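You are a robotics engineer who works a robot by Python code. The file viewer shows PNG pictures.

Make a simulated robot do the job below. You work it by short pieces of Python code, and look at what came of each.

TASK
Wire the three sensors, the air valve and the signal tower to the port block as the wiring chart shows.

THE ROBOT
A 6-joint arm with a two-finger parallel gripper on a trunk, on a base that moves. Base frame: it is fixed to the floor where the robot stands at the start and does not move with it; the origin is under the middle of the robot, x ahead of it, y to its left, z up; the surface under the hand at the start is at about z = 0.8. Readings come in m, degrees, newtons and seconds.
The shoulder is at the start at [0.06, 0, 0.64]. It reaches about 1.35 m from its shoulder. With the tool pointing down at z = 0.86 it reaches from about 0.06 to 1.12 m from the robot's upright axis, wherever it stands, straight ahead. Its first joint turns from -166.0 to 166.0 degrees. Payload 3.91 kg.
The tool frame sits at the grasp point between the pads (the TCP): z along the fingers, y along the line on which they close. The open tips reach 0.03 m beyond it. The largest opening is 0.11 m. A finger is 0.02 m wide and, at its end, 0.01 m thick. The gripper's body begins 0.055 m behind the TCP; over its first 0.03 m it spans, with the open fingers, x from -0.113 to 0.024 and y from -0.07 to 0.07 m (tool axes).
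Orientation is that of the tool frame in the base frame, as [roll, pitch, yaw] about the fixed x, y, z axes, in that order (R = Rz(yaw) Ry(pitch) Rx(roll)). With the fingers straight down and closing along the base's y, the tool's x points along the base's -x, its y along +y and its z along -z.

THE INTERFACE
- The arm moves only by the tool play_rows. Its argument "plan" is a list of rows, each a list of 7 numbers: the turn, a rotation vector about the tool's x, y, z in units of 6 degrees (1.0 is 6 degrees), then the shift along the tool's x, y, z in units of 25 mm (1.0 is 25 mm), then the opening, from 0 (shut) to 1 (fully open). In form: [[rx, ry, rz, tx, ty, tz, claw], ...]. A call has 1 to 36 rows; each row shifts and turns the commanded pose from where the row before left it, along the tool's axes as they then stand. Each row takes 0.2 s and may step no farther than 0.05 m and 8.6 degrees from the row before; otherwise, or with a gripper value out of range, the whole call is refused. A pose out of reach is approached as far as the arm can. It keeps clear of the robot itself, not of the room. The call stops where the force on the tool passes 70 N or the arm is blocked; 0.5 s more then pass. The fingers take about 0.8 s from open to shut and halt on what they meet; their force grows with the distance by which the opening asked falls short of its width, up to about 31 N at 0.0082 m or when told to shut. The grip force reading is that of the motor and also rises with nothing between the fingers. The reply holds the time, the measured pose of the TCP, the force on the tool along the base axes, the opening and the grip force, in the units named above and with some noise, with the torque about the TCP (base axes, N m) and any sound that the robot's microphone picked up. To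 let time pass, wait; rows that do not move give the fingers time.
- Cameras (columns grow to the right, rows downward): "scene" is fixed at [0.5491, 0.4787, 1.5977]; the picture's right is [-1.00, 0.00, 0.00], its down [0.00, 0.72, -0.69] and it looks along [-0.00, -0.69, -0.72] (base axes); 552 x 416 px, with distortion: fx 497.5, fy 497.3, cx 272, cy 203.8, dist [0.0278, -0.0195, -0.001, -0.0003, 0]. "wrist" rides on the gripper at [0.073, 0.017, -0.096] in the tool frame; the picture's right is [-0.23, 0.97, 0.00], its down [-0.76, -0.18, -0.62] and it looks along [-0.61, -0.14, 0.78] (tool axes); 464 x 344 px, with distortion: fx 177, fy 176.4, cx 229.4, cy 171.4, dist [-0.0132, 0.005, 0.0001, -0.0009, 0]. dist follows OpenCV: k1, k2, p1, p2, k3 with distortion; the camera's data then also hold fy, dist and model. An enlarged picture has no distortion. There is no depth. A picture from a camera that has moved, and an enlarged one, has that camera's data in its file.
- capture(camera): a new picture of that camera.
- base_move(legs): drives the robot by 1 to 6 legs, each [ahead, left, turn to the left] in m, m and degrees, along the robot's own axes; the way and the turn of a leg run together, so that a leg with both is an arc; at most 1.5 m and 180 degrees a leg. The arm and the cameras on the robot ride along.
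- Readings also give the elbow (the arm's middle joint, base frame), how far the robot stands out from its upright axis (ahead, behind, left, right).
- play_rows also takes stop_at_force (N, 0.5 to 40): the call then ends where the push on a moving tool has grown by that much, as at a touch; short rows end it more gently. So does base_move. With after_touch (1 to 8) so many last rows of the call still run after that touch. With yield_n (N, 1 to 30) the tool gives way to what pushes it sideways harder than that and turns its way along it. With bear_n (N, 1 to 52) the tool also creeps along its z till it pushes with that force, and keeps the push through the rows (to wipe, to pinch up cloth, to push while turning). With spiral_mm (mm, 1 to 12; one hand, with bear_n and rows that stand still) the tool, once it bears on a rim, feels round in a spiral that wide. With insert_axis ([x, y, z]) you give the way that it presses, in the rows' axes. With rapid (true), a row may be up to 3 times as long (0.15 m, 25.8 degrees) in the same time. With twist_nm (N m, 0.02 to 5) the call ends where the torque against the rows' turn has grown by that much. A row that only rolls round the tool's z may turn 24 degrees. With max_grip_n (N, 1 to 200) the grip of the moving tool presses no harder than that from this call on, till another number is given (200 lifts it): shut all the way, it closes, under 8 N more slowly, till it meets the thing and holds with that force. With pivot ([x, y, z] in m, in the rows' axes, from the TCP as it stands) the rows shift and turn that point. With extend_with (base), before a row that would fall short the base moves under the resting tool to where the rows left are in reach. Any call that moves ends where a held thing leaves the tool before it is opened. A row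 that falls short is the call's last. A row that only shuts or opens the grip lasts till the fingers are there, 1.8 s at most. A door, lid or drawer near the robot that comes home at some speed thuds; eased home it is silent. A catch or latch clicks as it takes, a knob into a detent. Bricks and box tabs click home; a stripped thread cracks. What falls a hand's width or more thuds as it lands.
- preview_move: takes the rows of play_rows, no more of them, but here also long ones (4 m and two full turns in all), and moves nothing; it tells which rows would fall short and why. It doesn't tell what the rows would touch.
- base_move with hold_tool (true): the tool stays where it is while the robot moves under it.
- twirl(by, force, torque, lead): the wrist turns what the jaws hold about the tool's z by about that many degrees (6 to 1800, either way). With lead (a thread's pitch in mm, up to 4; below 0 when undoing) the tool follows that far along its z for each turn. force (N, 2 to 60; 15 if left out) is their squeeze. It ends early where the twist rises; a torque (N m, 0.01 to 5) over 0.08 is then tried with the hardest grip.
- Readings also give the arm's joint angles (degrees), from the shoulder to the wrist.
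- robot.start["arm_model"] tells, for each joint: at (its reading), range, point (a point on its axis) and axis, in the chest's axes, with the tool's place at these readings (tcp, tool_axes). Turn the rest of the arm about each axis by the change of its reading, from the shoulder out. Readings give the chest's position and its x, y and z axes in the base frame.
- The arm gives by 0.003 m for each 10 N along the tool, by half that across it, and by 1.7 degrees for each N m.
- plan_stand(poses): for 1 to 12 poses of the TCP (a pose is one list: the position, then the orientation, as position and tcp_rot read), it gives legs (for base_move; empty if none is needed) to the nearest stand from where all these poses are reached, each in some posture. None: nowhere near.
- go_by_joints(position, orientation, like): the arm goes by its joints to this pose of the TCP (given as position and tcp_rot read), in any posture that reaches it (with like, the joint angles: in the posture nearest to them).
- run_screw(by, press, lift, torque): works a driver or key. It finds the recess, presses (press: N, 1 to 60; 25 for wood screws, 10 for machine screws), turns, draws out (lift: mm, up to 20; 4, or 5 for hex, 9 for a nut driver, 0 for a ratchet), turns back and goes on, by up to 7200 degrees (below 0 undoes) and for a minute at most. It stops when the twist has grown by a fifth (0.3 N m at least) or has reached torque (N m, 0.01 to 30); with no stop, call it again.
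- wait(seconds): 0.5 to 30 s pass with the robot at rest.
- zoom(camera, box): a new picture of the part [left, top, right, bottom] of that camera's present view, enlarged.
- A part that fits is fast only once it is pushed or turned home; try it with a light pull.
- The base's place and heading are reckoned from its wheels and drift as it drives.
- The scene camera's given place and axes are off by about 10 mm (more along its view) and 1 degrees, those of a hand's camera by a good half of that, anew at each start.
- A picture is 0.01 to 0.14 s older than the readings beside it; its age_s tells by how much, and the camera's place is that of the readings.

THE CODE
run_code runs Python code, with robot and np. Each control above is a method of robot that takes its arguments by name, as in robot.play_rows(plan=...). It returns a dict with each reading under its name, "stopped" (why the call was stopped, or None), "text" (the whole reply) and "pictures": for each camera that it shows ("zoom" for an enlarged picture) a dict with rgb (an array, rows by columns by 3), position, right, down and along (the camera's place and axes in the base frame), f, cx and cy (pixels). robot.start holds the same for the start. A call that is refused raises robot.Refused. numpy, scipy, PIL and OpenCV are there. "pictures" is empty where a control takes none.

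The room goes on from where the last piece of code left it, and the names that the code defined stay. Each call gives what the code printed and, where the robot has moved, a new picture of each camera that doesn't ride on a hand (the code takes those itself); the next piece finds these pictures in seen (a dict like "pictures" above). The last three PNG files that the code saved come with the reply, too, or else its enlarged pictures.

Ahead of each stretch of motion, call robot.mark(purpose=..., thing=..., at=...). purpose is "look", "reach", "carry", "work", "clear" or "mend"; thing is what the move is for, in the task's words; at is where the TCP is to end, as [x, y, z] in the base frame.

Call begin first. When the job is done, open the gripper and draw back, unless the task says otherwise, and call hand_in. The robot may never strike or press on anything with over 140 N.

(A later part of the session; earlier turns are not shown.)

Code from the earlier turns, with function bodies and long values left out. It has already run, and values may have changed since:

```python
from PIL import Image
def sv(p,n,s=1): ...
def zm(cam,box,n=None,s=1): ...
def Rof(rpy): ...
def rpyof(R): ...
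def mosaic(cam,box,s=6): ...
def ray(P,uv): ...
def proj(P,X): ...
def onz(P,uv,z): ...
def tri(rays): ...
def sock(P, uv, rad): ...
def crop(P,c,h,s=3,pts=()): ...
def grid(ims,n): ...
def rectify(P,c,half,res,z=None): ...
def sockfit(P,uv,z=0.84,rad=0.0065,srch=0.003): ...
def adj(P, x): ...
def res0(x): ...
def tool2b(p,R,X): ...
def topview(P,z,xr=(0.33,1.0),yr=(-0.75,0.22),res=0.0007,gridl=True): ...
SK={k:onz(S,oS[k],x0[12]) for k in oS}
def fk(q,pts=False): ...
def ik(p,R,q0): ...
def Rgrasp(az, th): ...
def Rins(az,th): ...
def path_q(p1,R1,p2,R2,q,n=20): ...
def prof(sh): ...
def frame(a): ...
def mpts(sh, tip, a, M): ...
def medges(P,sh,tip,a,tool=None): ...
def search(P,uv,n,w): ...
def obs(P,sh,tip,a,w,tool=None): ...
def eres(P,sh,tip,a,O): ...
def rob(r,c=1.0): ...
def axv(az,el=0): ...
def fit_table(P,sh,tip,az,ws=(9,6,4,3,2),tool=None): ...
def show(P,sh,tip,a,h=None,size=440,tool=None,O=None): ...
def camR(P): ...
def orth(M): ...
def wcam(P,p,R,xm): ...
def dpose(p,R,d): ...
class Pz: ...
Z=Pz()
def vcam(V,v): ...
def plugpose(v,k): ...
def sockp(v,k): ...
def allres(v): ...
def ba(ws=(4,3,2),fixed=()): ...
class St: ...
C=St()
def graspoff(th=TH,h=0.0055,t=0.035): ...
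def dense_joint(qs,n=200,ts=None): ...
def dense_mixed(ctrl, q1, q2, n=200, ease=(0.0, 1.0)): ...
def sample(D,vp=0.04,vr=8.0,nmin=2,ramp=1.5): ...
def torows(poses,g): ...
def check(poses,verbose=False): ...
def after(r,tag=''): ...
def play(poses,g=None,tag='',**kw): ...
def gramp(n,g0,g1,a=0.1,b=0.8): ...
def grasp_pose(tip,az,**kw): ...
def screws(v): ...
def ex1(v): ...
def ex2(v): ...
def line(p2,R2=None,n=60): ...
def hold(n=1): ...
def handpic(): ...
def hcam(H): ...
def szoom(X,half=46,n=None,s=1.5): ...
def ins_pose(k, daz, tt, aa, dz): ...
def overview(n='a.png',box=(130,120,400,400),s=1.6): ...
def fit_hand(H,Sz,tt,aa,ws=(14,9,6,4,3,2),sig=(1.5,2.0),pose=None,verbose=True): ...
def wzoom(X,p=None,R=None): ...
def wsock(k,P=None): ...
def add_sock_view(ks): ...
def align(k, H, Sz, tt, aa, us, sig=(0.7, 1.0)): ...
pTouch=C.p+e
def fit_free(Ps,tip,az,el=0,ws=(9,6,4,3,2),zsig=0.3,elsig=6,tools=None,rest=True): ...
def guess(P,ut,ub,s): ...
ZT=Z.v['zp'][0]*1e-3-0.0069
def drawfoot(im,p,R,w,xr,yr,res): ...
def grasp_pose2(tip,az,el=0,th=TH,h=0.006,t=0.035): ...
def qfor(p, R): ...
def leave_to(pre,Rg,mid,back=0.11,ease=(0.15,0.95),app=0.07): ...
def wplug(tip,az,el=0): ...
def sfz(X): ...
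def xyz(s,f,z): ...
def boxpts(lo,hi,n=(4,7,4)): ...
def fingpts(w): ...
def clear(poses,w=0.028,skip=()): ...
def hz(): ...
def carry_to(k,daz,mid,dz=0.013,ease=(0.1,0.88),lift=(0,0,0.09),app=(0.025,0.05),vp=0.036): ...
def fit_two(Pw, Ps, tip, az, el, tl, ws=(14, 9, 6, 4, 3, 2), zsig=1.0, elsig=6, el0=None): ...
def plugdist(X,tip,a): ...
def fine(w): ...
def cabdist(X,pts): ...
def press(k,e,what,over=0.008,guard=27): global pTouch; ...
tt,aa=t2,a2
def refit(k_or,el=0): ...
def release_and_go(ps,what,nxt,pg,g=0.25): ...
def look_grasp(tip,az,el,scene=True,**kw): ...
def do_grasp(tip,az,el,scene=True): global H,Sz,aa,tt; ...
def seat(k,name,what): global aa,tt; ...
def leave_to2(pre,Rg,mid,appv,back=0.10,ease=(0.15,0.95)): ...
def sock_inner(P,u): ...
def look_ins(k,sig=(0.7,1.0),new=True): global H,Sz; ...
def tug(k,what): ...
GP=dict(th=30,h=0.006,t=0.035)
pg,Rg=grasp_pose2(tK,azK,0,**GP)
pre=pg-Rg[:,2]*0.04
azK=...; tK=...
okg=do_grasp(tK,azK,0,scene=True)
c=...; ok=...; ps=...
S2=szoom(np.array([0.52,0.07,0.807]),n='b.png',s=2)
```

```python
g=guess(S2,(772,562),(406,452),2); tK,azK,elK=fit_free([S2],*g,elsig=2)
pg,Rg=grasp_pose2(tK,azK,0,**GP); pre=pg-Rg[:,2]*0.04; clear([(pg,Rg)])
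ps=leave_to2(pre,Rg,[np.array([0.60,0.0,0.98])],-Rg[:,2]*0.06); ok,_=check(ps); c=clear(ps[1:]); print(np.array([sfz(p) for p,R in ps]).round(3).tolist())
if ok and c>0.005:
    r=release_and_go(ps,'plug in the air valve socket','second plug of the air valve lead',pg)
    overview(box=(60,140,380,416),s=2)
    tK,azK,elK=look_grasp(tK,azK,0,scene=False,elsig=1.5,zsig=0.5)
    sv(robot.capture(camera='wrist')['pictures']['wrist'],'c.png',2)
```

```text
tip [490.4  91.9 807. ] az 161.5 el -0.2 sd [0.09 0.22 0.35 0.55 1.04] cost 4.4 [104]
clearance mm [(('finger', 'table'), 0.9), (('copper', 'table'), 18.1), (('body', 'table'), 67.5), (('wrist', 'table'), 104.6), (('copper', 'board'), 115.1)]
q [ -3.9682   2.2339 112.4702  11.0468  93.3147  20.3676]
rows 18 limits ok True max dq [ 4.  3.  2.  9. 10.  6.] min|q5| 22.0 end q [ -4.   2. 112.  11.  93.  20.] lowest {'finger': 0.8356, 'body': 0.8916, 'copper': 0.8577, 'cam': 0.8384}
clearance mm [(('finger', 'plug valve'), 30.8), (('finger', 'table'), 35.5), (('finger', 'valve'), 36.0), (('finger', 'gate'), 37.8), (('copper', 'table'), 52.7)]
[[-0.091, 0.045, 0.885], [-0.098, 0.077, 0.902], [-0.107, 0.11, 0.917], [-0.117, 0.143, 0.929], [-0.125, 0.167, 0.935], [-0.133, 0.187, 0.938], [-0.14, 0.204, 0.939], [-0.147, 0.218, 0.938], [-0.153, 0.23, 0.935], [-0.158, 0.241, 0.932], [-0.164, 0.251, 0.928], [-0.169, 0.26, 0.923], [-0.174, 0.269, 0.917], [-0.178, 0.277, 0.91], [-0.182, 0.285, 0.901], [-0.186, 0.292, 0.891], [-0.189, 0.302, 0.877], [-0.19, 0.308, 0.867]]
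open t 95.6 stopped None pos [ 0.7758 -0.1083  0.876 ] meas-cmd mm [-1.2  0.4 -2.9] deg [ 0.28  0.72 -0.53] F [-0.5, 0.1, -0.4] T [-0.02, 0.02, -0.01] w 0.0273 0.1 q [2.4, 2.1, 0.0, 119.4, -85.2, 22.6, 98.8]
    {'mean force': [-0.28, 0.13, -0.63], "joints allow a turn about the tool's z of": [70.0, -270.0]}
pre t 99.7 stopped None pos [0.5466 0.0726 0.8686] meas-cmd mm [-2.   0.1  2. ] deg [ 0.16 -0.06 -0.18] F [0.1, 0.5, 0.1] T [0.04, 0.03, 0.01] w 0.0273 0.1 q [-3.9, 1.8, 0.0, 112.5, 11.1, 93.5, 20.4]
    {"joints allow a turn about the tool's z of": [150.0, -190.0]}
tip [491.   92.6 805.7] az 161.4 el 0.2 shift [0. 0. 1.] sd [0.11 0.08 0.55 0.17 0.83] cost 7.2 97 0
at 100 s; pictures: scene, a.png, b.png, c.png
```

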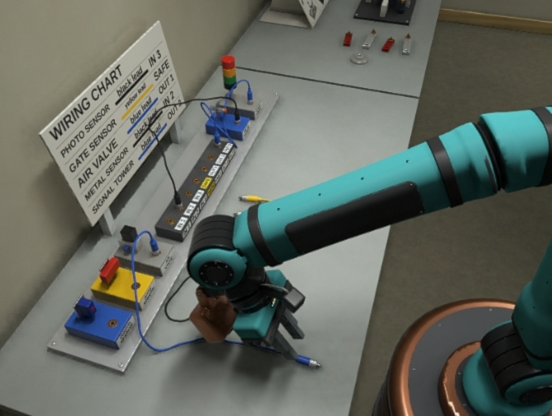

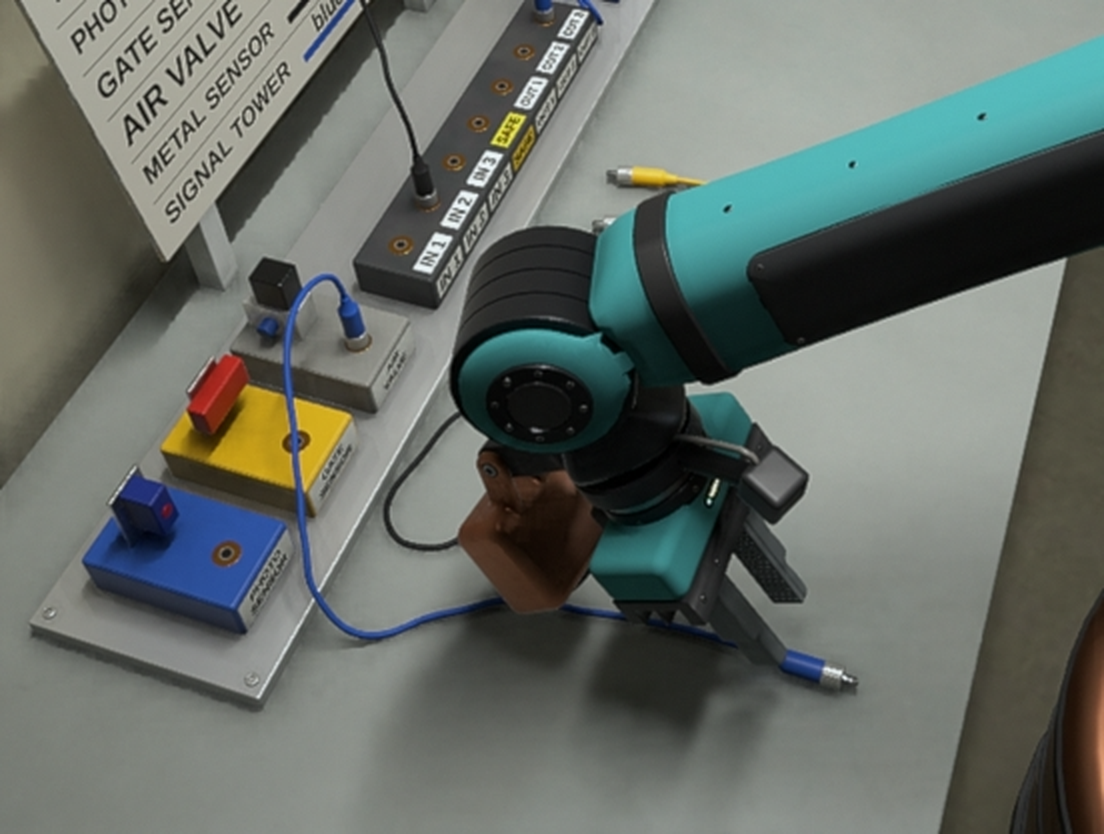

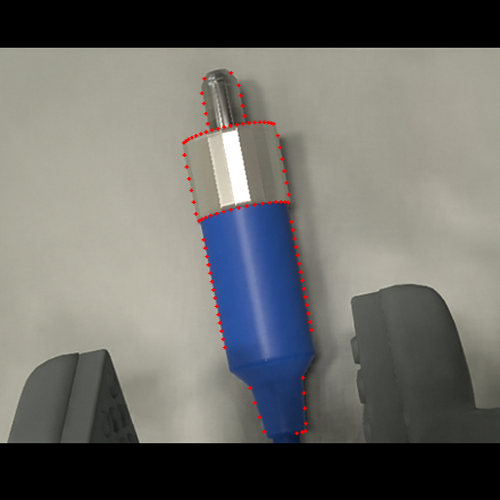

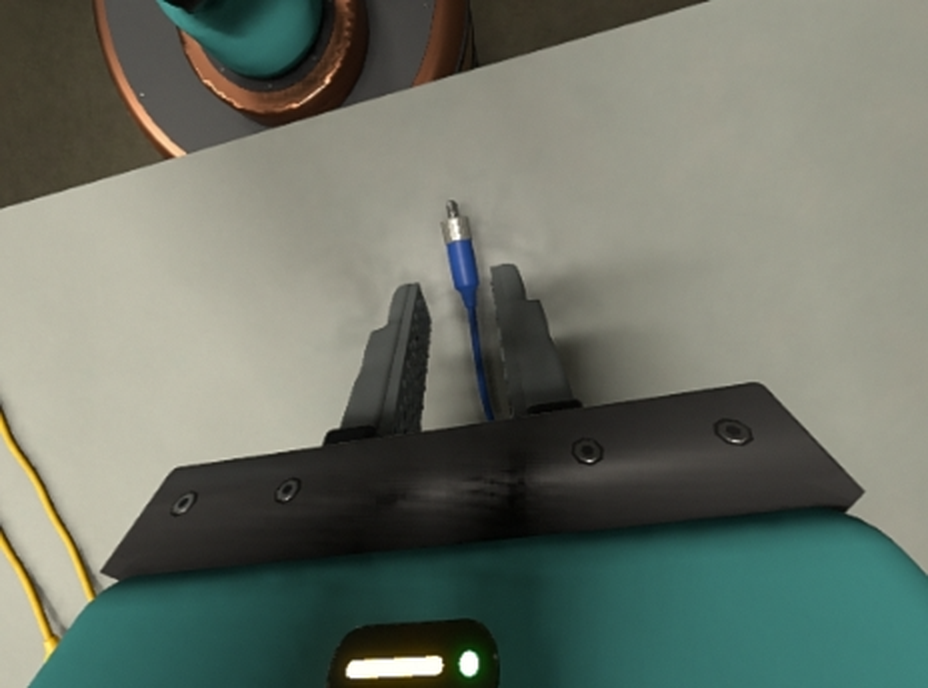

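```python
tK[2]=0.8066
okg=do_grasp(tK,azK,0,scene=True); print(okg)
if okg:
    ps,pI=carry_to('OUT1',9,[xyz(0.10,0.38,0.99),xyz(0.30,0.16,1.06)],lift=(0,-0.03,0.10),ease=(0.08,0.75),app=(-0.03,0.08),vp=0.038); ok,_=check(ps); c=clear(ps[1:],0.013)
    print(np.array([sfz(p+R@tt) for p,R in ps]).round(3).tolist()); print(robot.preview_move(plan=torows(ps,0.0))['text'])
    span=[np.linalg.norm(p+R@(tt-aa*0.053)-sockp(Z.v,'valve')-[0,0,0.044]) for p,R in ps]; print(np.round(span,3))
    robot.mark(purpose='carry',thing='blue lead of the air valve to port OUT 1',at=pI.tolist())
    if ok and c>0.008 and max(span)<0.385:
        r=play(ps,tag='to OUT1'); overview(box=(60,80,380,360),s=2)
        if not r['stopped']: t2,a2,e=look_ins('OUT1')
```

```text
rows 5 limits ok True max dq [0. 0. 1. 0. 1. 0.] min|q5| 89.0 end q [ -5.   2. 117.  11.  89.  20.] lowest {'finger': 0.8006, 'body': 0.8672, 'copper': 0.8227, 'cam': 0.9284}
clearance mm [(('finger', 'table'), 0.5), (('copper', 'table'), 17.7), (('body', 'table'), 67.1), (('wrist', 'table'), 104.2), (('copper', 'board'), 114.5)]
down t 101.9 stopped None pos [0.5304 0.0807 0.8318] meas-cmd mm [0.2 1.3 0.2] deg [ 0.16 -0.06 -0.09] F [-0.8, -0.5, -0.1] T [-0.02, 0.02, -0.01] w 0.0273 0.1 q [-4.7, 1.5, 0.0, 116.8, 11.5, 89.4, 20.4]
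    {"joints allow a turn about the tool's z of": [150.0, -190.0]}
shut t 102.5 stopped None pos [0.5303 0.081  0.8315] meas-cmd mm [ 0.1  1.6 -0.1] deg [ 0.08 -0.03 -0.04] F [0.6, -0.5, 0.3] T [0.04, -0.02, -0.01] w 0.0127 30.7 q [-4.8, 1.6, 0.0, 116.8, 11.5, 89.4, 20.5]
    {'mean force': [-0.1, -0.05, 0.07], "joints allow a turn about the tool's z of": [150.0, -190.0]}
in hand: tip [23.4  -0.55 43.38] tilt 30.38 side -0.76 x [ 0.19 -0.16  0.91  0.83 -0.14 -0.01 -0.22  0.12] sd [0.28 0.13 0.69 0.43 0.76 0.12 0.42 0.72] n 48 46 cost 7.5
h 5.3 t 35.6
True
q [ 35.336    2.5914 116.6133  80.4737  22.8758 -92.8796]
rows 21 limits ok True max dq [ 6.  3.  2.  7. 10.  8.] min|q5| 23.0 end q [ 35.   3. 117.  80.  23. -93.] lowest {'finger': 0.8122, 'body': 0.8788, 'copper': 0.8343, 'cam': 0.8542}
clearance mm [(('finger', 'block'), 31.0), (('finger', 'table'), 40.9), (('finger', 'plug OUT3'), 54.6), (('copper', 'table'), 58.3), (('cam', 'table'), 59.9)]
[[-0.186, 0.369, 0.817], [-0.163, 0.368, 0.846], [-0.135, 0.367, 0.867], [-0.106, 0.363, 0.884], [-0.078, 0.357, 0.897], [-0.051, 0.348, 0.908], [-0.025, 0.336, 0.917], [0.001, 0.322, 0.925], [0.025, 0.304, 0.932], [0.05, 0.284, 0.939], [0.073, 0.261, 0.944], [0.096, 0.235, 0.949], [0.119, 0.208, 0.952], [0.14, 0.177, 0.955], [0.16, 0.144, 0.955], [0.177, 0.108, 0.952], [0.189, 0.069, 0.943], [0.188, 0.035, 0.928], [0.179, 0.008, 0.904], [0.169, -0.003, 0.87], [0.168, -0.0, 0.858]]
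every row is in reach
[0.328 0.316 0.307 0.3   0.294 0.289 0.286 0.285 0.285 0.287 0.29  0.294 0.299 0.302 0.305 0.304 0.299 0.288 0.272 0.256 0.253]
to OUT1 t 108.1 stopped None pos [ 0.7043 -0.3597  0.9012] meas-cmd mm [ 0.7 -0.   1.1] deg [ 0.01  0.31 -0.19] F [-0.9, 0.1, -0.3] T [0.02, 0.01, 0.0] w 0.0127 31.0 q [35.2, 2.4, 0.0, 116.4, 79.1, 22.6, -91.3]
    {"joints allow a turn about the tool's z of": [260.0, -80.0]}
socket in wrist [  1.8 -10.9] ((205.06243896484375, 80.60523223876953), (19.15496826171875, 59.44309997558594), 77.04899597167969)
tip in hand [23.29 -0.26 43.57] tilt 29.87 axis in base (deg off) [-0.45  0.42] x [-0.25  0.11  0.42 -0.49  0.38  0.8  -0.77  0.96  0.02] n 46 21 cost 8.9
socket - tip mm [ -1.06   0.5  -13.99] sd [0.42 0.19 0.16]
at 108 s; pictures: scene, a.png, c.png, b.png
```

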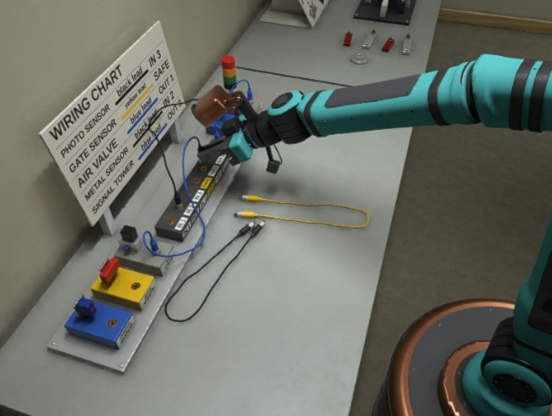

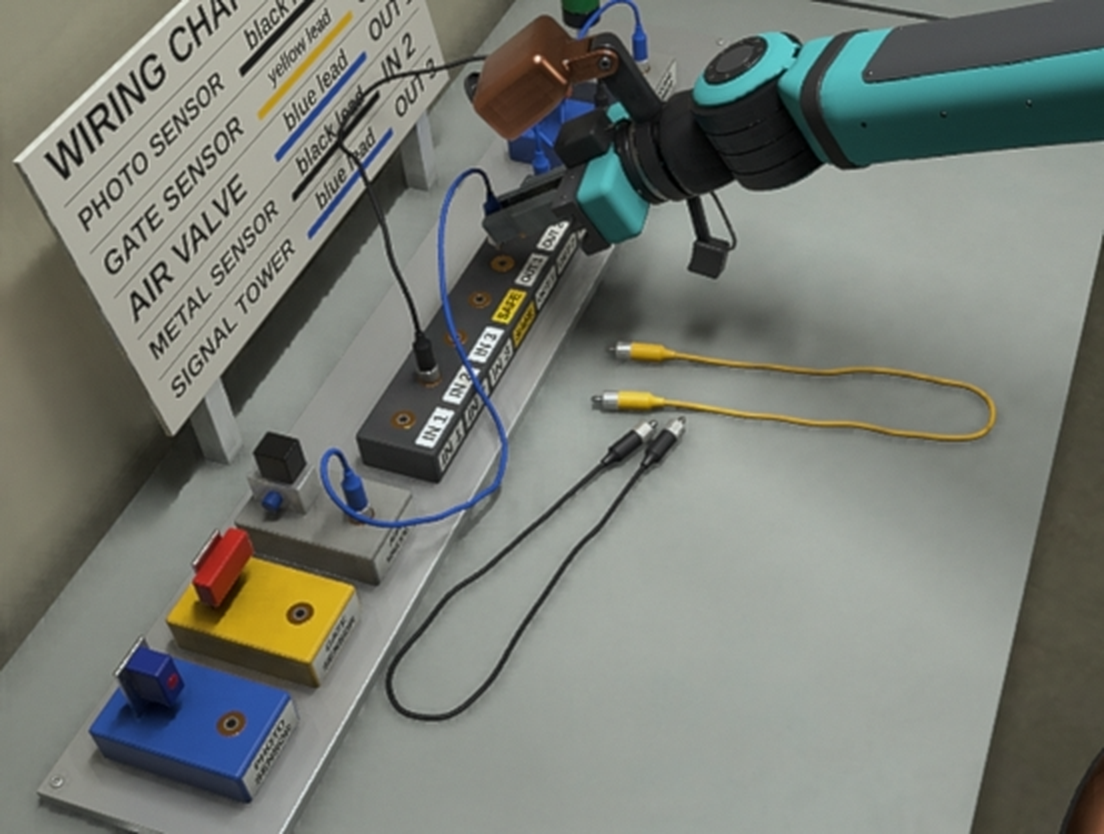

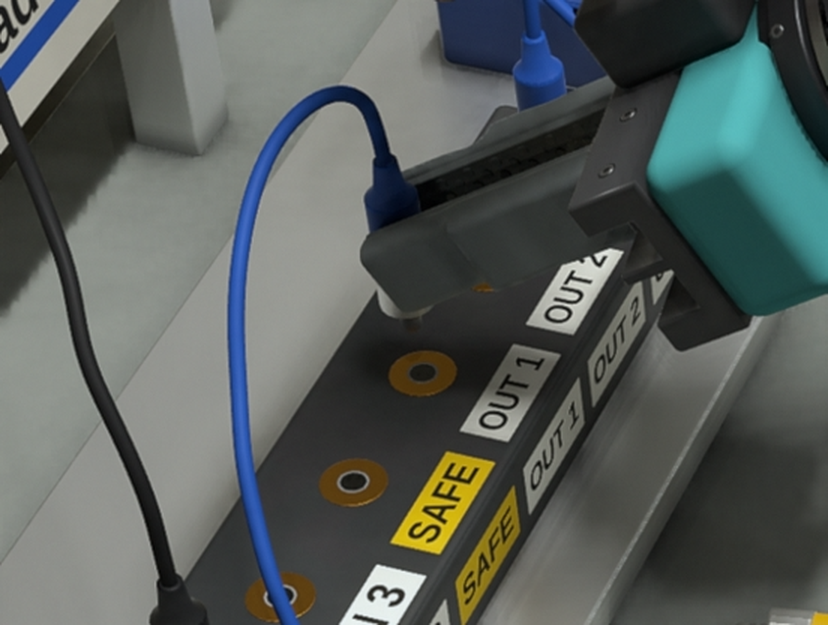

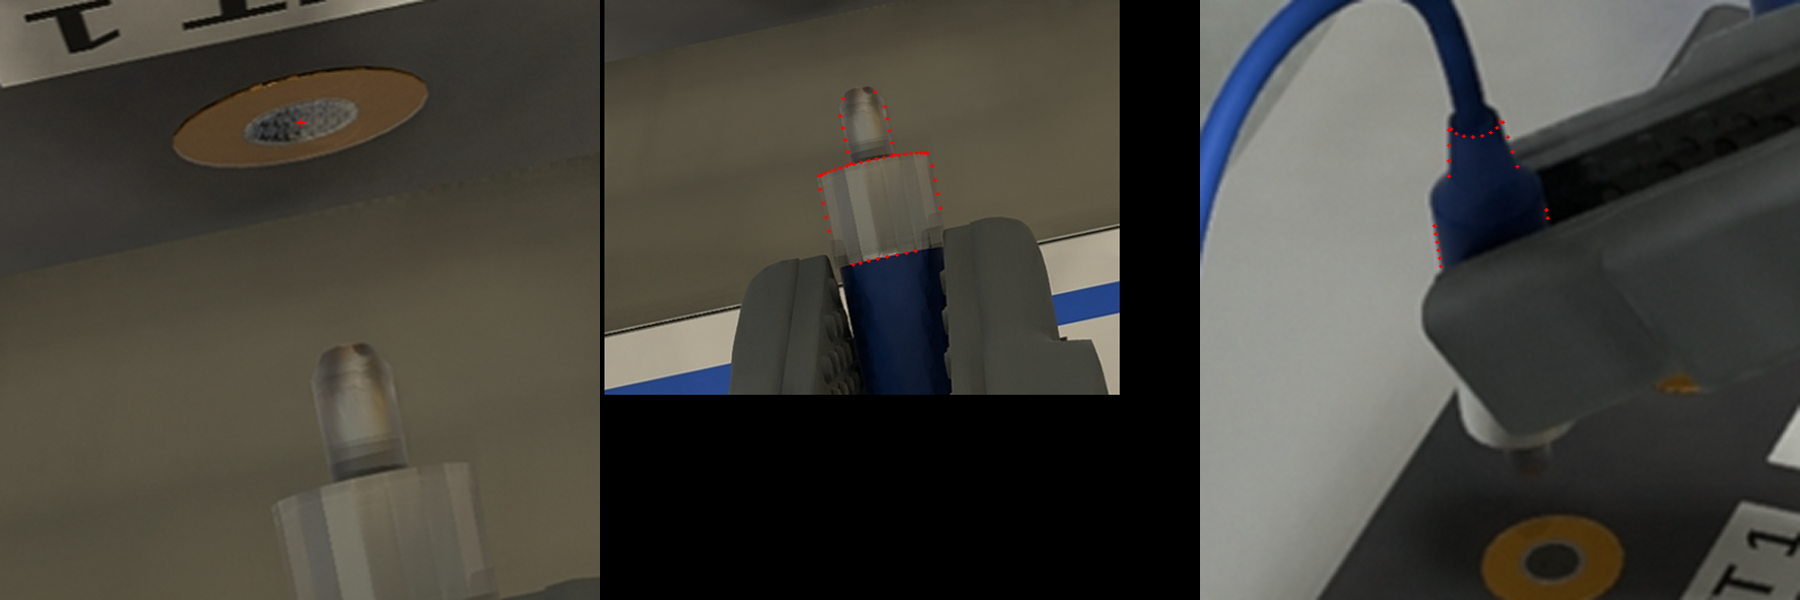

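```python
print(seat('OUT1','port OUT 1','blue lead'))
S3=adj(mosaic('scene',[130,125,250,270]),Z.v['sc']); sv(S3,'b.png',1.3)
W3=wcam(mosaic('wrist',[230,40,464,200],s=3),C.p,C.R,Z.v['wm']); sv(W3,'c.png',1.6)
```

```text
press t 110.2 stopped None pos [ 0.7031 -0.3595  0.8764] meas-cmd mm [ 0.6 -0.3  7.9] deg [-0.39 -1.03 -0.25] F [5.5, -2.3, 19.3] T [-0.21, -0.62, -0.01] w 0.0127 31.2 q [35.4, 3.3, 0.0, 118.7, 90.5, 22.5, -103.3]
    {"joints allow a turn about the tool's z of": [270.0, -70.0], 'heard': 'snap'}
depth [-0.6  0.3  9.7]
tug t 111.0 stopped None pos [ 0.7041 -0.3594  0.8773] meas-cmd mm [ 1.6 -0.2 -0.7] deg [-0.04  0.02 -0.19] F [4.1, -1.1, -1.3] T [-0.1, -0.12, 0.0] w 0.0127 30.9 q [35.3, 3.2, 0.0, 118.2, 86.3, 22.4, -99.1]
    {'mean force': [3.89, -0.39, -0.52], "joints allow a turn about the tool's z of": [270.0, -70.0]}
depth [-1.6  0.2  8.8]
True
at 111 s; pictures: scene, a.png, b.png, c.png
```

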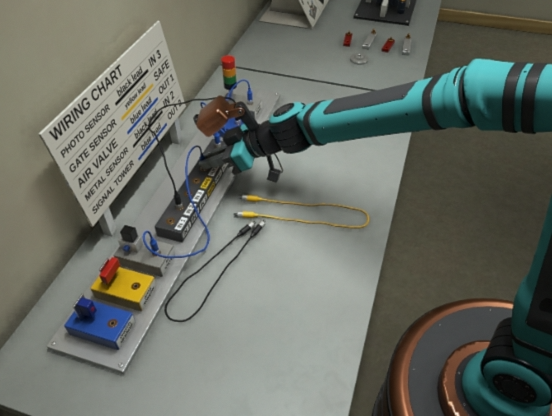

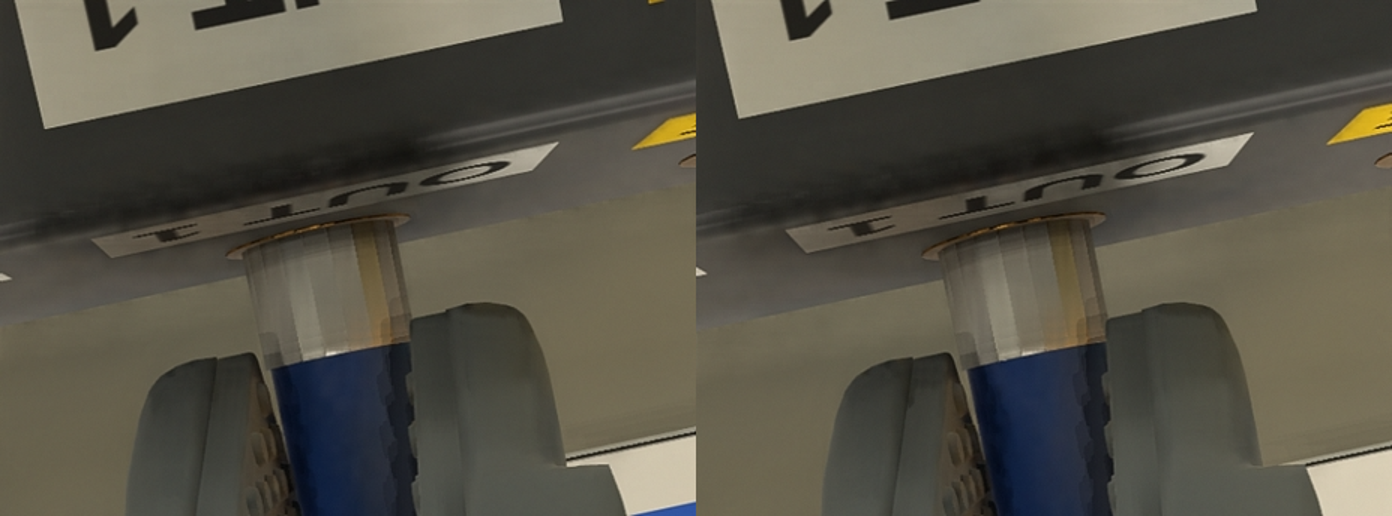

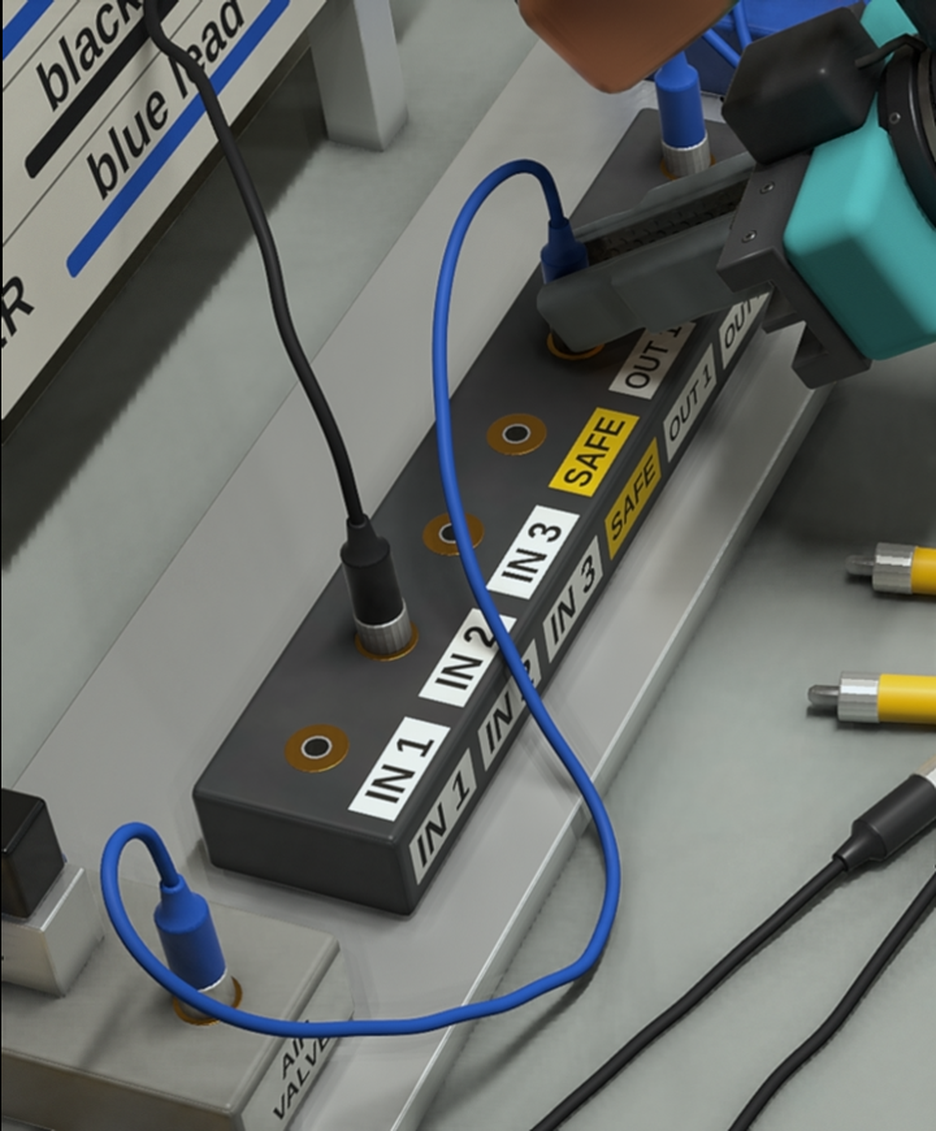

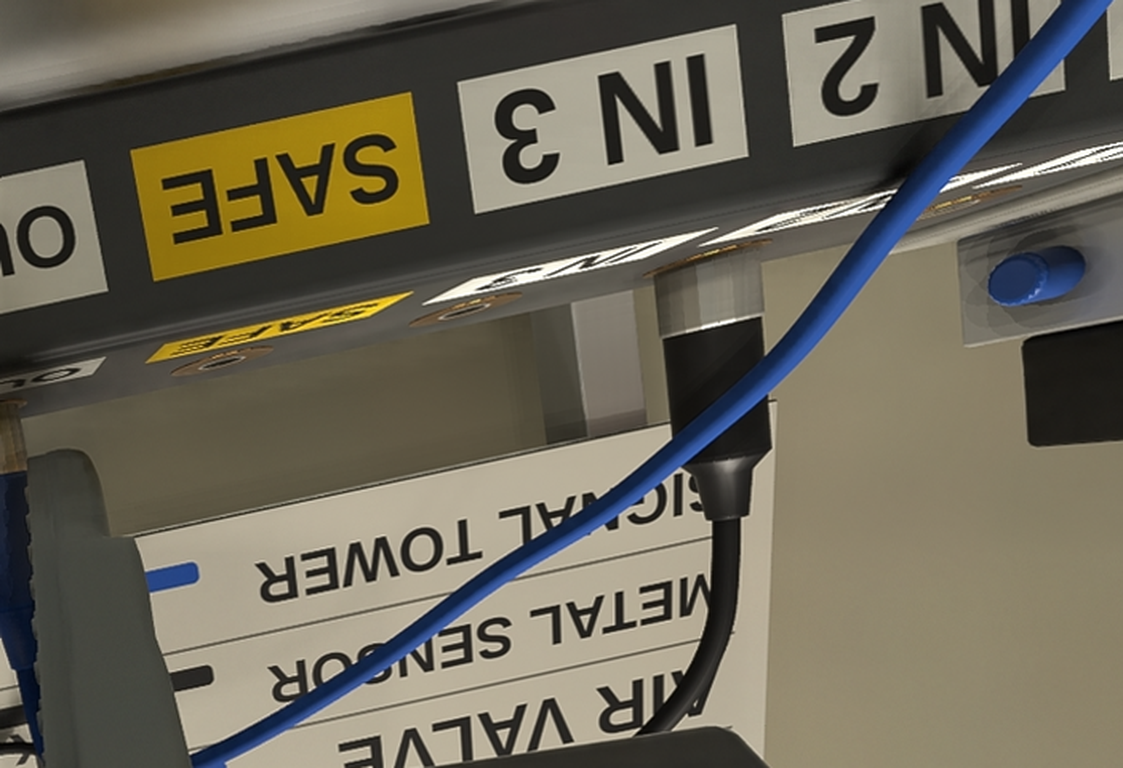

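```python
cs=np.array([(525,168),(480,195),(447,260),(440,350),(443,440),(457,520),(480,590),(510,655),(550,725),(590,795),(612,870),(600,950)])/1.3
cw=np.array([(195,762),(320,696),(410,640),(500,575),(600,513),(690,443),(770,372),(830,300),(900,210),(970,125),(1085,5)])/1.6
def densify(c,n=30): return np.vstack([np.linspace(c[i],c[i+1],n) for i in range(len(c)-1)])
cs=densify(cs)
for u in cw:
    best=min(((tri([ray(W3,u),ray(S3,v)])) for v in cs),key=lambda t:t[1][0]); print((sfz(best[0])*1e3-[0,0,845]).round(0),round(best[1][0]*1e3,1))
print({k:(sfz(sockp(Z.v,k))*1e3).round(0)[:2].tolist() for k in SK})
r=play([(C.p+[0.0006,0,0.0016],C.R.copy())]*3,tag='tug')
sv(hz(),'a.png',1.3)
tY1,azY1,el,Sz=refit((plugpose(Z.v,'Y1')[0],Z.v['p_Y1'][2])); tY2,azY2,el,Sz=refit((plugpose(Z.v,'Y2')[0],Z.v['p_Y2'][2]))
for t_,az_ in ((tY1,azY1),(tY2,azY2)):
    pg,Rg=grasp_pose2(t_,az_,0,**GP); print(qfor(pg,Rg)); clear([(pg,Rg)])
```

```text
[140.  -9.  71.] 0.1
[115.  -7.  63.] 0.1
[99. -2. 55.] 0.1
[85.  3. 46.] 0.2
[71. 10. 38.] 0.0
[61. 17. 29.] 0.0
[54. 24. 21.] 0.0
[49. 29. 13.] 0.1
[45. 35.  4.] 0.1
[42. 40. -4.] 0.0
[ 37.  48. -12.] 0.1
{'photo': [-244.0, 12.0], 'gate': [-164.0, 12.0], 'valve': [-84.0, 12.0], 'IN1': [0.0, 0.0], 'IN2': [42.0, 0.0], 'IN3': [84.0, 0.0], 'SAFE': [126.0, 0.0], 'OUT1': [168.0, -0.0], 'OUT2': [210.0, 0.0], 'OUT3': [252.0, -0.0], 'metal': [351.0, 12.0], 'tower': [441.0, 12.0]}
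tug t 111.7 stopped None pos [ 0.7043 -0.3593  0.8775] meas-cmd mm [ 1.2 -0.1 -2.1] deg [-0.04  0.32 -0.38] F [3.2, -3.2, -7.0] T [-0.12, 0.02, -0.06] w 0.0127 30.8 q [35.2, 3.2, 0.0, 118.1, 85.3, 22.1, -98.1]
    {'mean force': [3.24, -2.77, -6.45], "joints allow a turn about the tool's z of": [270.0, -70.0]}
tip [ 650.5 -308.8  807. ] az -7.9 el 0.1 sd [0.22 0.4  0.36 1.22 1.2 ] cost 3.6 [102]
tip [ 658.3 -257.5  807.1] az -4.1 el 0.3 sd [0.2  0.38 0.36 1.2  1.25] cost 4.8 [104]
[ 32.8529  -1.5111 120.4772  21.4081  35.316  140.3092]
clearance mm [(('finger', 'table'), 0.9), (('copper', 'table'), 18.1), (('finger', 'board'), 36.4), (('finger', 'block'), 64.4), (('body', 'table'), 67.5)]
[ 28.5459  -2.9813 122.0106  21.1217  35.1063 140.9419]
clearance mm [(('finger', 'table'), 1.0), (('copper', 'table'), 18.1), (('finger', 'board'), 43.1), (('body', 'table'), 67.6), (('finger', 'block'), 71.1)]
at 112 s; pictures: scene, a.png
```

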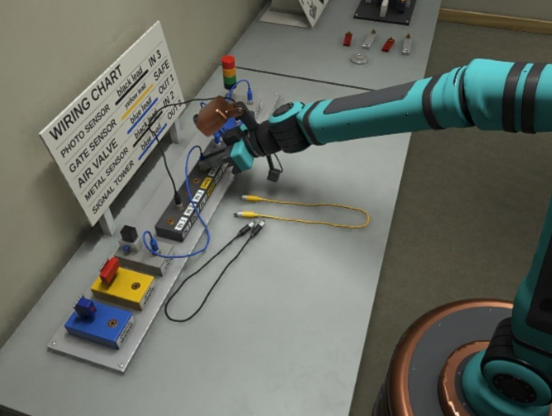

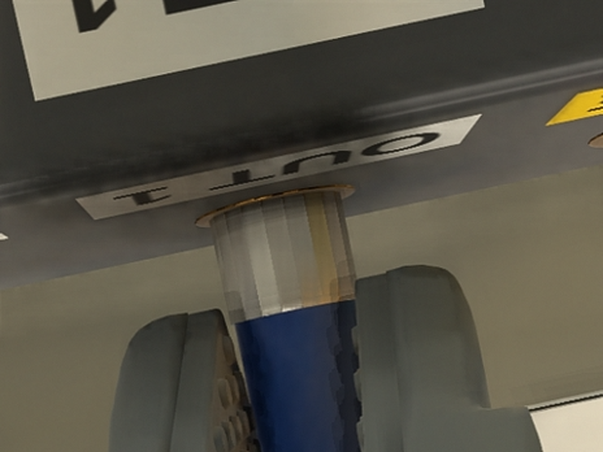

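```python
def tug(k,what):
    R=C.R.copy(); p=pTouch-[0,0,0.0096]
    ps=[((C.p+p)/2+[0,0,0.002],R)]+[(p+[0,0,0.0022],R)]*3
    robot.mark(purpose='work',thing=f'light pull on the {what} plug in {k}',at=ps[-1][0].tolist())
    r=play(ps,tag='tug'); print('depth',((pTouch-np.array(r['position']))*1e3).round(1)); return r
S2=adj(mosaic('scene',[205,190,297,275]),Z.v['sc'])
g=guess(S2,(454,286),(293,409),1.5); t3,az3,el3=fit_free([S2],*g,elsig=1)
g=guess(S2,(537,272),(415,418),1.5); t4,az4,el4=fit_free([S2],*g,elsig=1)
Image.fromarray(np.hstack([show(S2,Z.v['sh'],t3,axv(az3,el3),size=500),show(S2,Z.v['sh'],t4,axv(az4,el4),size=500)])).save('b.png')
def sdist(X,tip,a):
    pr=prof(Z.v['sh']); t=-((X-tip)@a); rr=np.linalg.norm((X-tip)+t[:,None]*a,axis=1)
    return (rr-np.interp(t,pr[:,0]+np.arange(9)*1e-9,pr[:,1],left=-0.01,right=0.002)).min()
def finem(w):
    a=boxpts([-.01,w/2,.012],[.01,w/2+.0095,.03],(15,8,13)); return np.vstack([a,a*[1,-1,1]])
for nm,(ta,aza),(tb,azb) in (('K4',(t4,az4),(t3,az3)),('K3',(t3,az3),(t4,az4))):
    for t in (0.035,0.038,0.041):
        pg,Rg=grasp_pose2(ta,aza,0,th=30,h=0.006,t=t); print(nm,t,[round(float(sdist(tool2b(pg,Rg,finem(w)),tb,axv(azb)))*1e3,1) for w in (0.013,0.016,0.019,0.022)],round(float(sdist(tool2b(pg,Rg,finem(0.02)),tY2,axv(azY2)))*1e3,1))
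    clear([(pg,Rg)]); print(qfor(pg,Rg))
im=topview(S2,ZT+0.007,xr=(0.56,0.73),yr=(-0.33,-0.08),res=0.0002); pg,Rg=grasp_pose2(t4,az4,0,th=30,h=0.006,t=0.038); drawfoot(im,pg,Rg,0.018,(0.56,0.73),(-0.33,-0.08),0.0002); Image.fromarray(im).save('a.png')
```

```text
tip [ 610.1 -235.   806.9] az -132.0 el -0.5 sd [0.2  0.32 0.31 0.49 0.63] cost 4.6 [100]
tip [ 590.2 -238.4  806.9] az -120.8 el -0.6 sd [0.19 0.33 0.31 0.41 0.58] cost 4.8 [95]
K4 0.035 [-5.4, -6.5, -6.6, -6.6] 16.9
K4 0.038 [-4.9, -6.2, -6.6, -6.7] 18.5
K4 0.041 [-4.3, -5.7, -6.6, -6.6] 20.3
clearance mm [(('finger', 'table'), 0.8), (('copper', 'table'), 18.0), (('copper', 'board'), 28.6), (('copper', 'valve'), 50.3), (('body', 'block'), 50.9)]
[ 10.2135   6.2117 111.688  -28.9049  75.5344 -58.6964]
K3 0.035 [-2.4, -3.8, -5.2, -6.1] 14.8
K3 0.038 [-1.8, -3.2, -4.3, -4.9] 17.1
K3 0.041 [-1.0, -2.1, -2.9, -3.2] 19.1
clearance mm [(('finger', 'table'), 0.8), (('copper', 'valve'), 1.8), (('copper', 'board'), 6.1), (('copper', 'plug valve'), 15.3), (('copper', 'table'), 18.0)]
[ 10.7331  10.2844 106.5646 -25.6676  80.7992 -50.6235]
at 112 s; pictures: b.png, a.png
```

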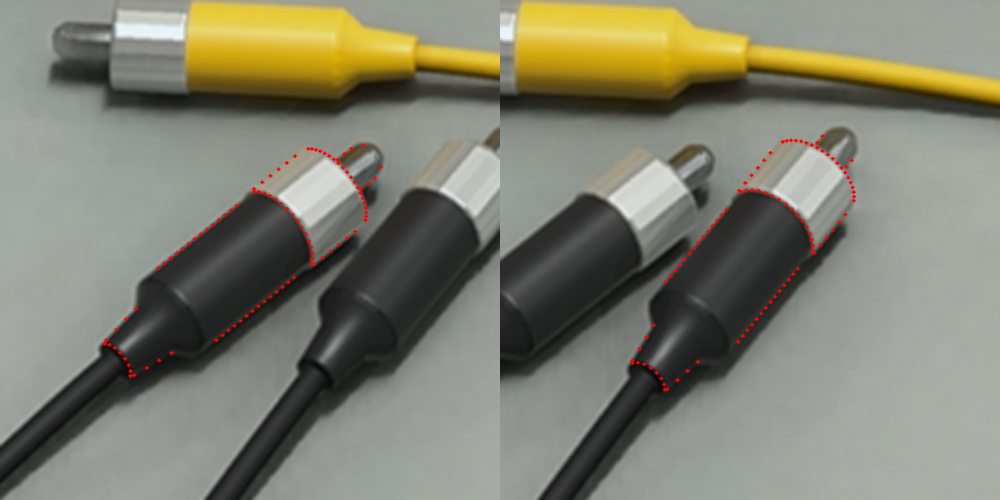

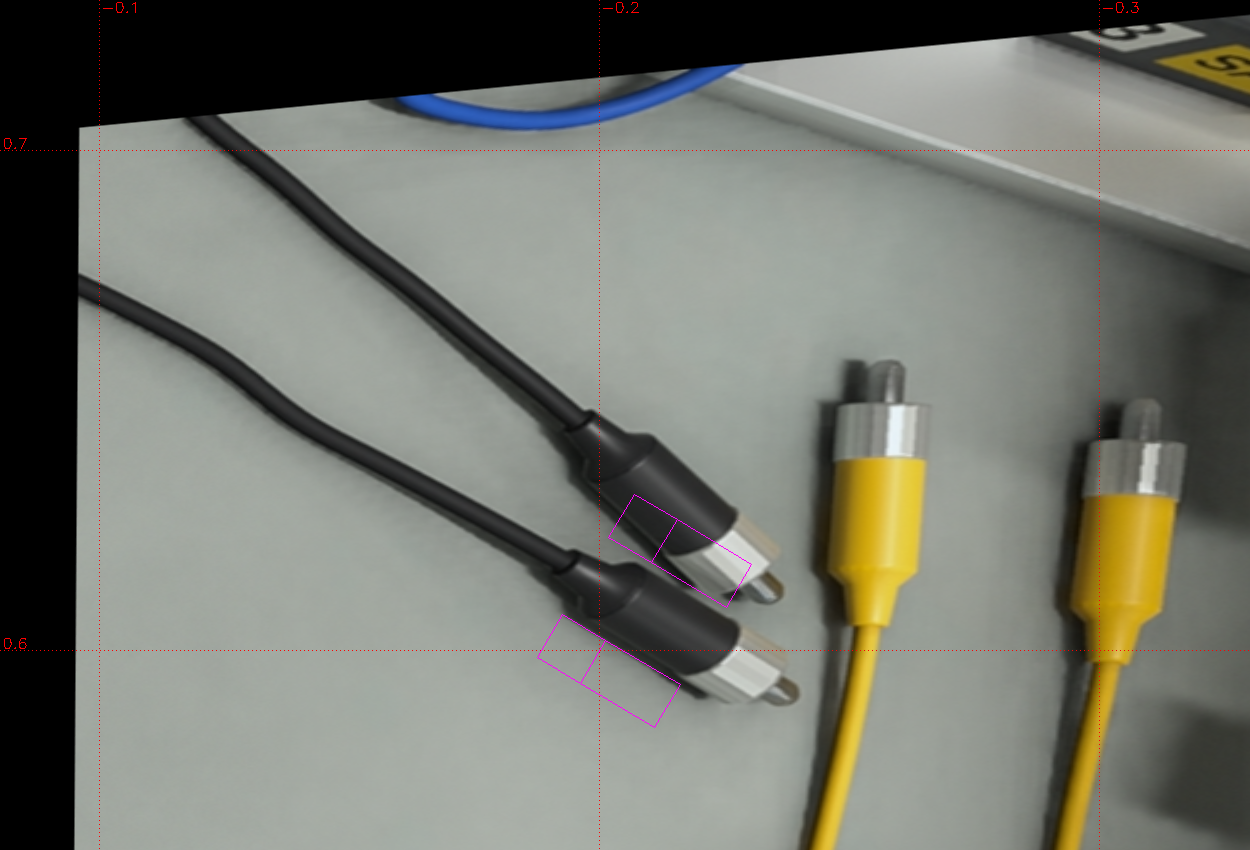

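```python
GP=dict(th=30,h=0.006,t=0.035)
pg,Rg=grasp_pose2(t4,az4,0,**GP); pre=pg-axv(az4)*0.042+[0,0,0.035]; clear([(pre-[0,0,0.035],Rg)])
ps=leave_to2(pre,Rg,[np.array([0.58,-0.26,1.02])],np.array([0,0,0.07]),back=0.11,ease=(0.15,0.9)); ok,_=check(ps); c=clear(ps[1:]); print(np.array([sfz(p) for p,R in ps]).round(3).tolist())
print(np.array([sfz(p+R@[-0.109,0,-0.047]) for p,R in ps]).round(3).tolist())
if ok and c>0.005:
    r=release_and_go(ps,'plug in port OUT 1','first plug of the black lead for the photo sensor',pg,g=0.165)
    overview(box=(60,100,380,380),s=2)
    tK,azK,elK=look_grasp(t4,az4,0,scene=False,elsig=1.0,zsig=0.5,ws=(10,7,5,3,2))
    sv(zm('wrist',[160,50,300,190]),'c.png',2)
```

```text
clearance mm [(('finger', 'table'), 0.8), (('copper', 'table'), 18.0), (('copper', 'board'), 21.0), (('copper', 'valve'), 43.1), (('copper', 'gate'), 43.3)]
q [  7.1415   6.2165 107.7674 -27.6833  80.2911 -58.1067]
rows 19 limits ok True max dq [3. 4. 2. 8. 7. 5.] min|q5| 23.0 end q [  7.   6. 108. -28.  80. -58.] lowest {'finger': 0.8359, 'body': 0.8926, 'copper': 0.858, 'cam': 0.8406}
clearance mm [(('finger', 'plug OUT1'), 33.5), (('finger', 'table'), 35.8), (('finger', 'block'), 40.1), (('copper', 'board'), 45.7), (('copper', 'valve'), 48.8)]
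[[0.173, 0.037, 0.886], [0.171, 0.069, 0.909], [0.164, 0.093, 0.928], [0.155, 0.108, 0.939], [0.146, 0.118, 0.947], [0.136, 0.127, 0.953], [0.127, 0.133, 0.956], [0.117, 0.139, 0.959], [0.107, 0.143, 0.96], [0.097, 0.147, 0.959], [0.086, 0.15, 0.957], [0.076, 0.152, 0.954], [0.065, 0.154, 0.949], [0.055, 0.155, 0.943], [0.044, 0.155, 0.934], [0.033, 0.155, 0.923], [0.023, 0.154, 0.908], [0.012, 0.153, 0.88], [0.011, 0.153, 0.867]]
[[0.172, 0.022, 1.004], [0.171, 0.055, 1.027], [0.158, 0.076, 1.045], [0.143, 0.087, 1.055], [0.126, 0.095, 1.062], [0.109, 0.099, 1.065], [0.09, 0.103, 1.065], [0.07, 0.105, 1.062], [0.05, 0.107, 1.057], [0.029, 0.109, 1.049], [0.008, 0.112, 1.037], [-0.013, 0.114, 1.023], [-0.032, 0.117, 1.006], [-0.051, 0.12, 0.985], [-0.067, 0.123, 0.961], [-0.081, 0.126, 0.935], [-0.093, 0.127, 0.904], [-0.103, 0.127, 0.866], [-0.104, 0.127, 0.853]]
open t 113.2 stopped None pos [ 0.7043 -0.359   0.8768] meas-cmd mm [ 1.2  0.2 -2.8] deg [-0.02  0.42 -0.38] F [0.9, -0.3, -0.3] T [-0.03, -0.02, -0.01] w 0.0275 0.0 q [35.2, 3.3, 0.0, 118.1, 85.3, 22.1, -98.1]
    {'mean force': [-0.09, -0.44, 0.55], "joints allow a turn about the tool's z of": [270.0, -70.0]}
pre t 117.6 stopped None pos [ 0.6337 -0.1661  0.8651] meas-cmd mm [ 0.8  0.7 -1.8] deg [ 0.09 -0.05  0.11] F [0.0, -0.5, 0.5] T [0.02, 0.01, -0.01] w 0.0189 0.0 q [7.1, 6.0, 0.0, 107.7, -27.6, 80.4, -58.2]
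    {"joints allow a turn about the tool's z of": [230.0, -110.0]}
tip [ 588.8 -238.9  806. ] az -121.1 el 0.1 shift [0.  0.  0.7] sd [0.1  0.2  0.55 0.17 0.74] cost 7.9 97 0
at 118 s; pictures: scene, a.png, b.png, c.png
```

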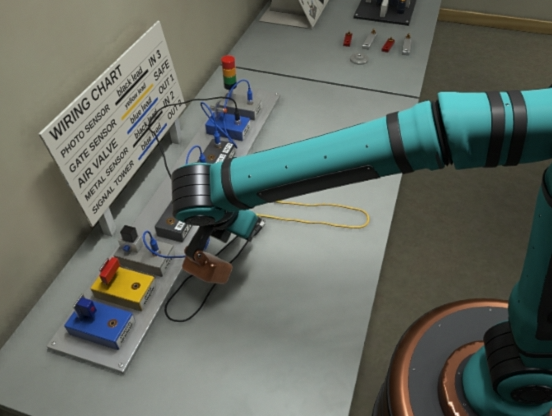

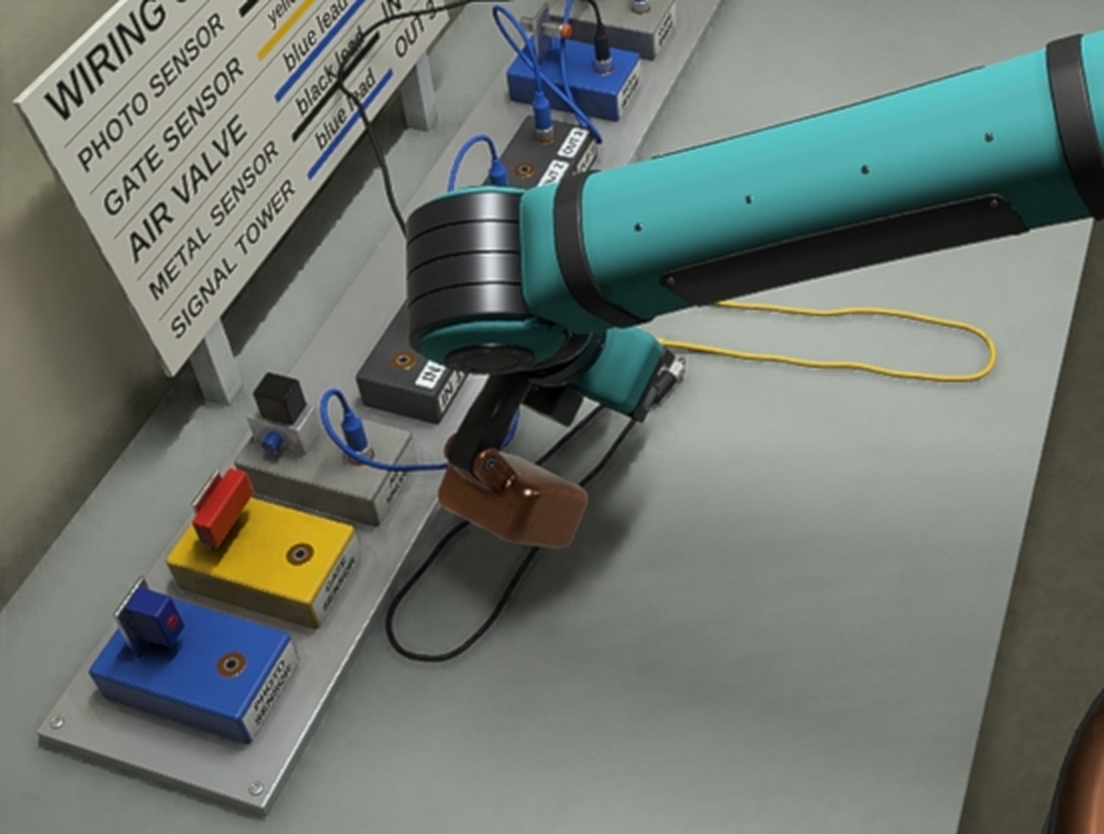

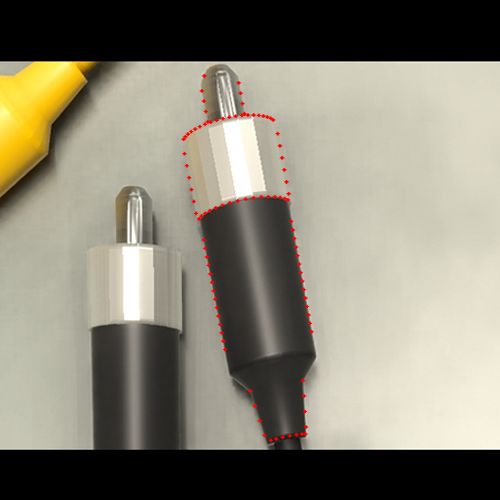

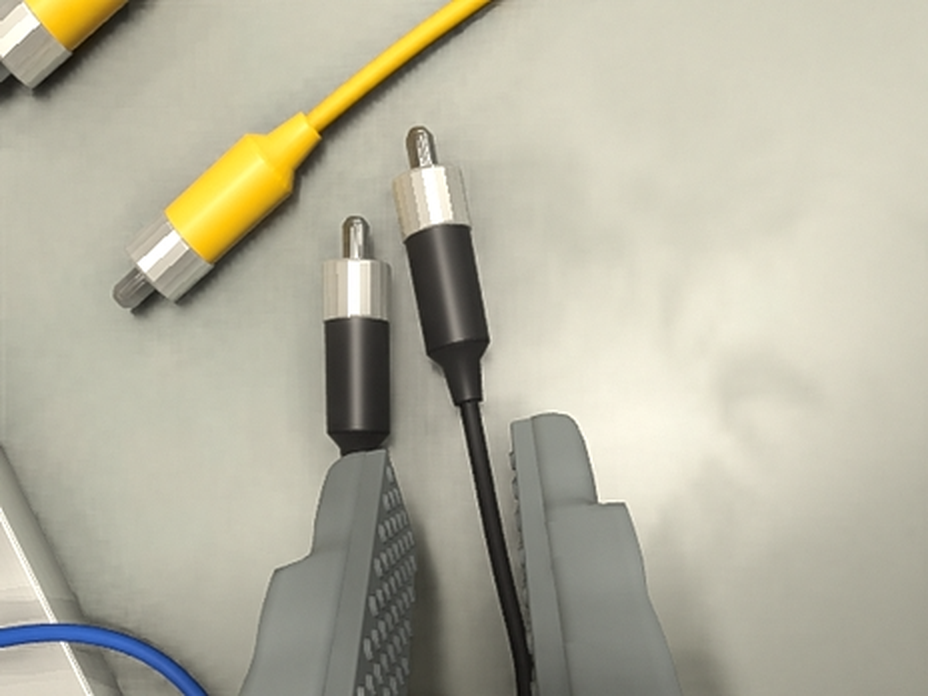

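```python
tK[2]=0.8070
pg,Rg=grasp_pose2(tK,azK,0,th=30,h=0.006,t=0.036); pg=pg+Rg[:,1]*0.0023; a_=axv(azK)
way=[(-0.041,0.022),(-0.040,0.008),(-0.035,0.0015),(-0.026,0.0003),(-0.017,0),(-0.009,0),(-0.003,0),(0,0)]
ps=[(pg+a_*d+[0,0,z],Rg) for d,z in way]; check(ps); clear(ps,0.019)
r=play(ps,tag='slide in',stop_at_force=6)
H=zm('wrist',[170,80,280,165],'a.png',2)
```

```text
rows 8 limits ok True max dq [1. 0. 1. 0. 1. 1.] min|q5| 75.0 end q [ 11.   6. 112. -29.  75. -59.] lowest {'finger': 0.801, 'body': 0.8676, 'copper': 0.8231, 'cam': 0.9288}
clearance mm [(('finger', 'table'), 0.9), (('copper', 'table'), 18.1), (('copper', 'board'), 25.2), (('copper', 'valve'), 46.6), (('copper', 'gate'), 48.4)]
slide in t 121.1 stopped None pos [ 0.609  -0.1998  0.8345] meas-cmd mm [0.3 1.7 2.5] deg [ 0.13  0.02 -0.19] F [-0.8, 0.0, 0.0] T [0.0, 0.05, -0.01] w 0.0189 0.0 q [10.7, 5.5, 0.0, 112.0, -28.7, 75.8, -58.9]
    {"joints allow a turn about the tool's z of": [230.0, -110.0]}
at 121 s; pictures: scene, a.png
```

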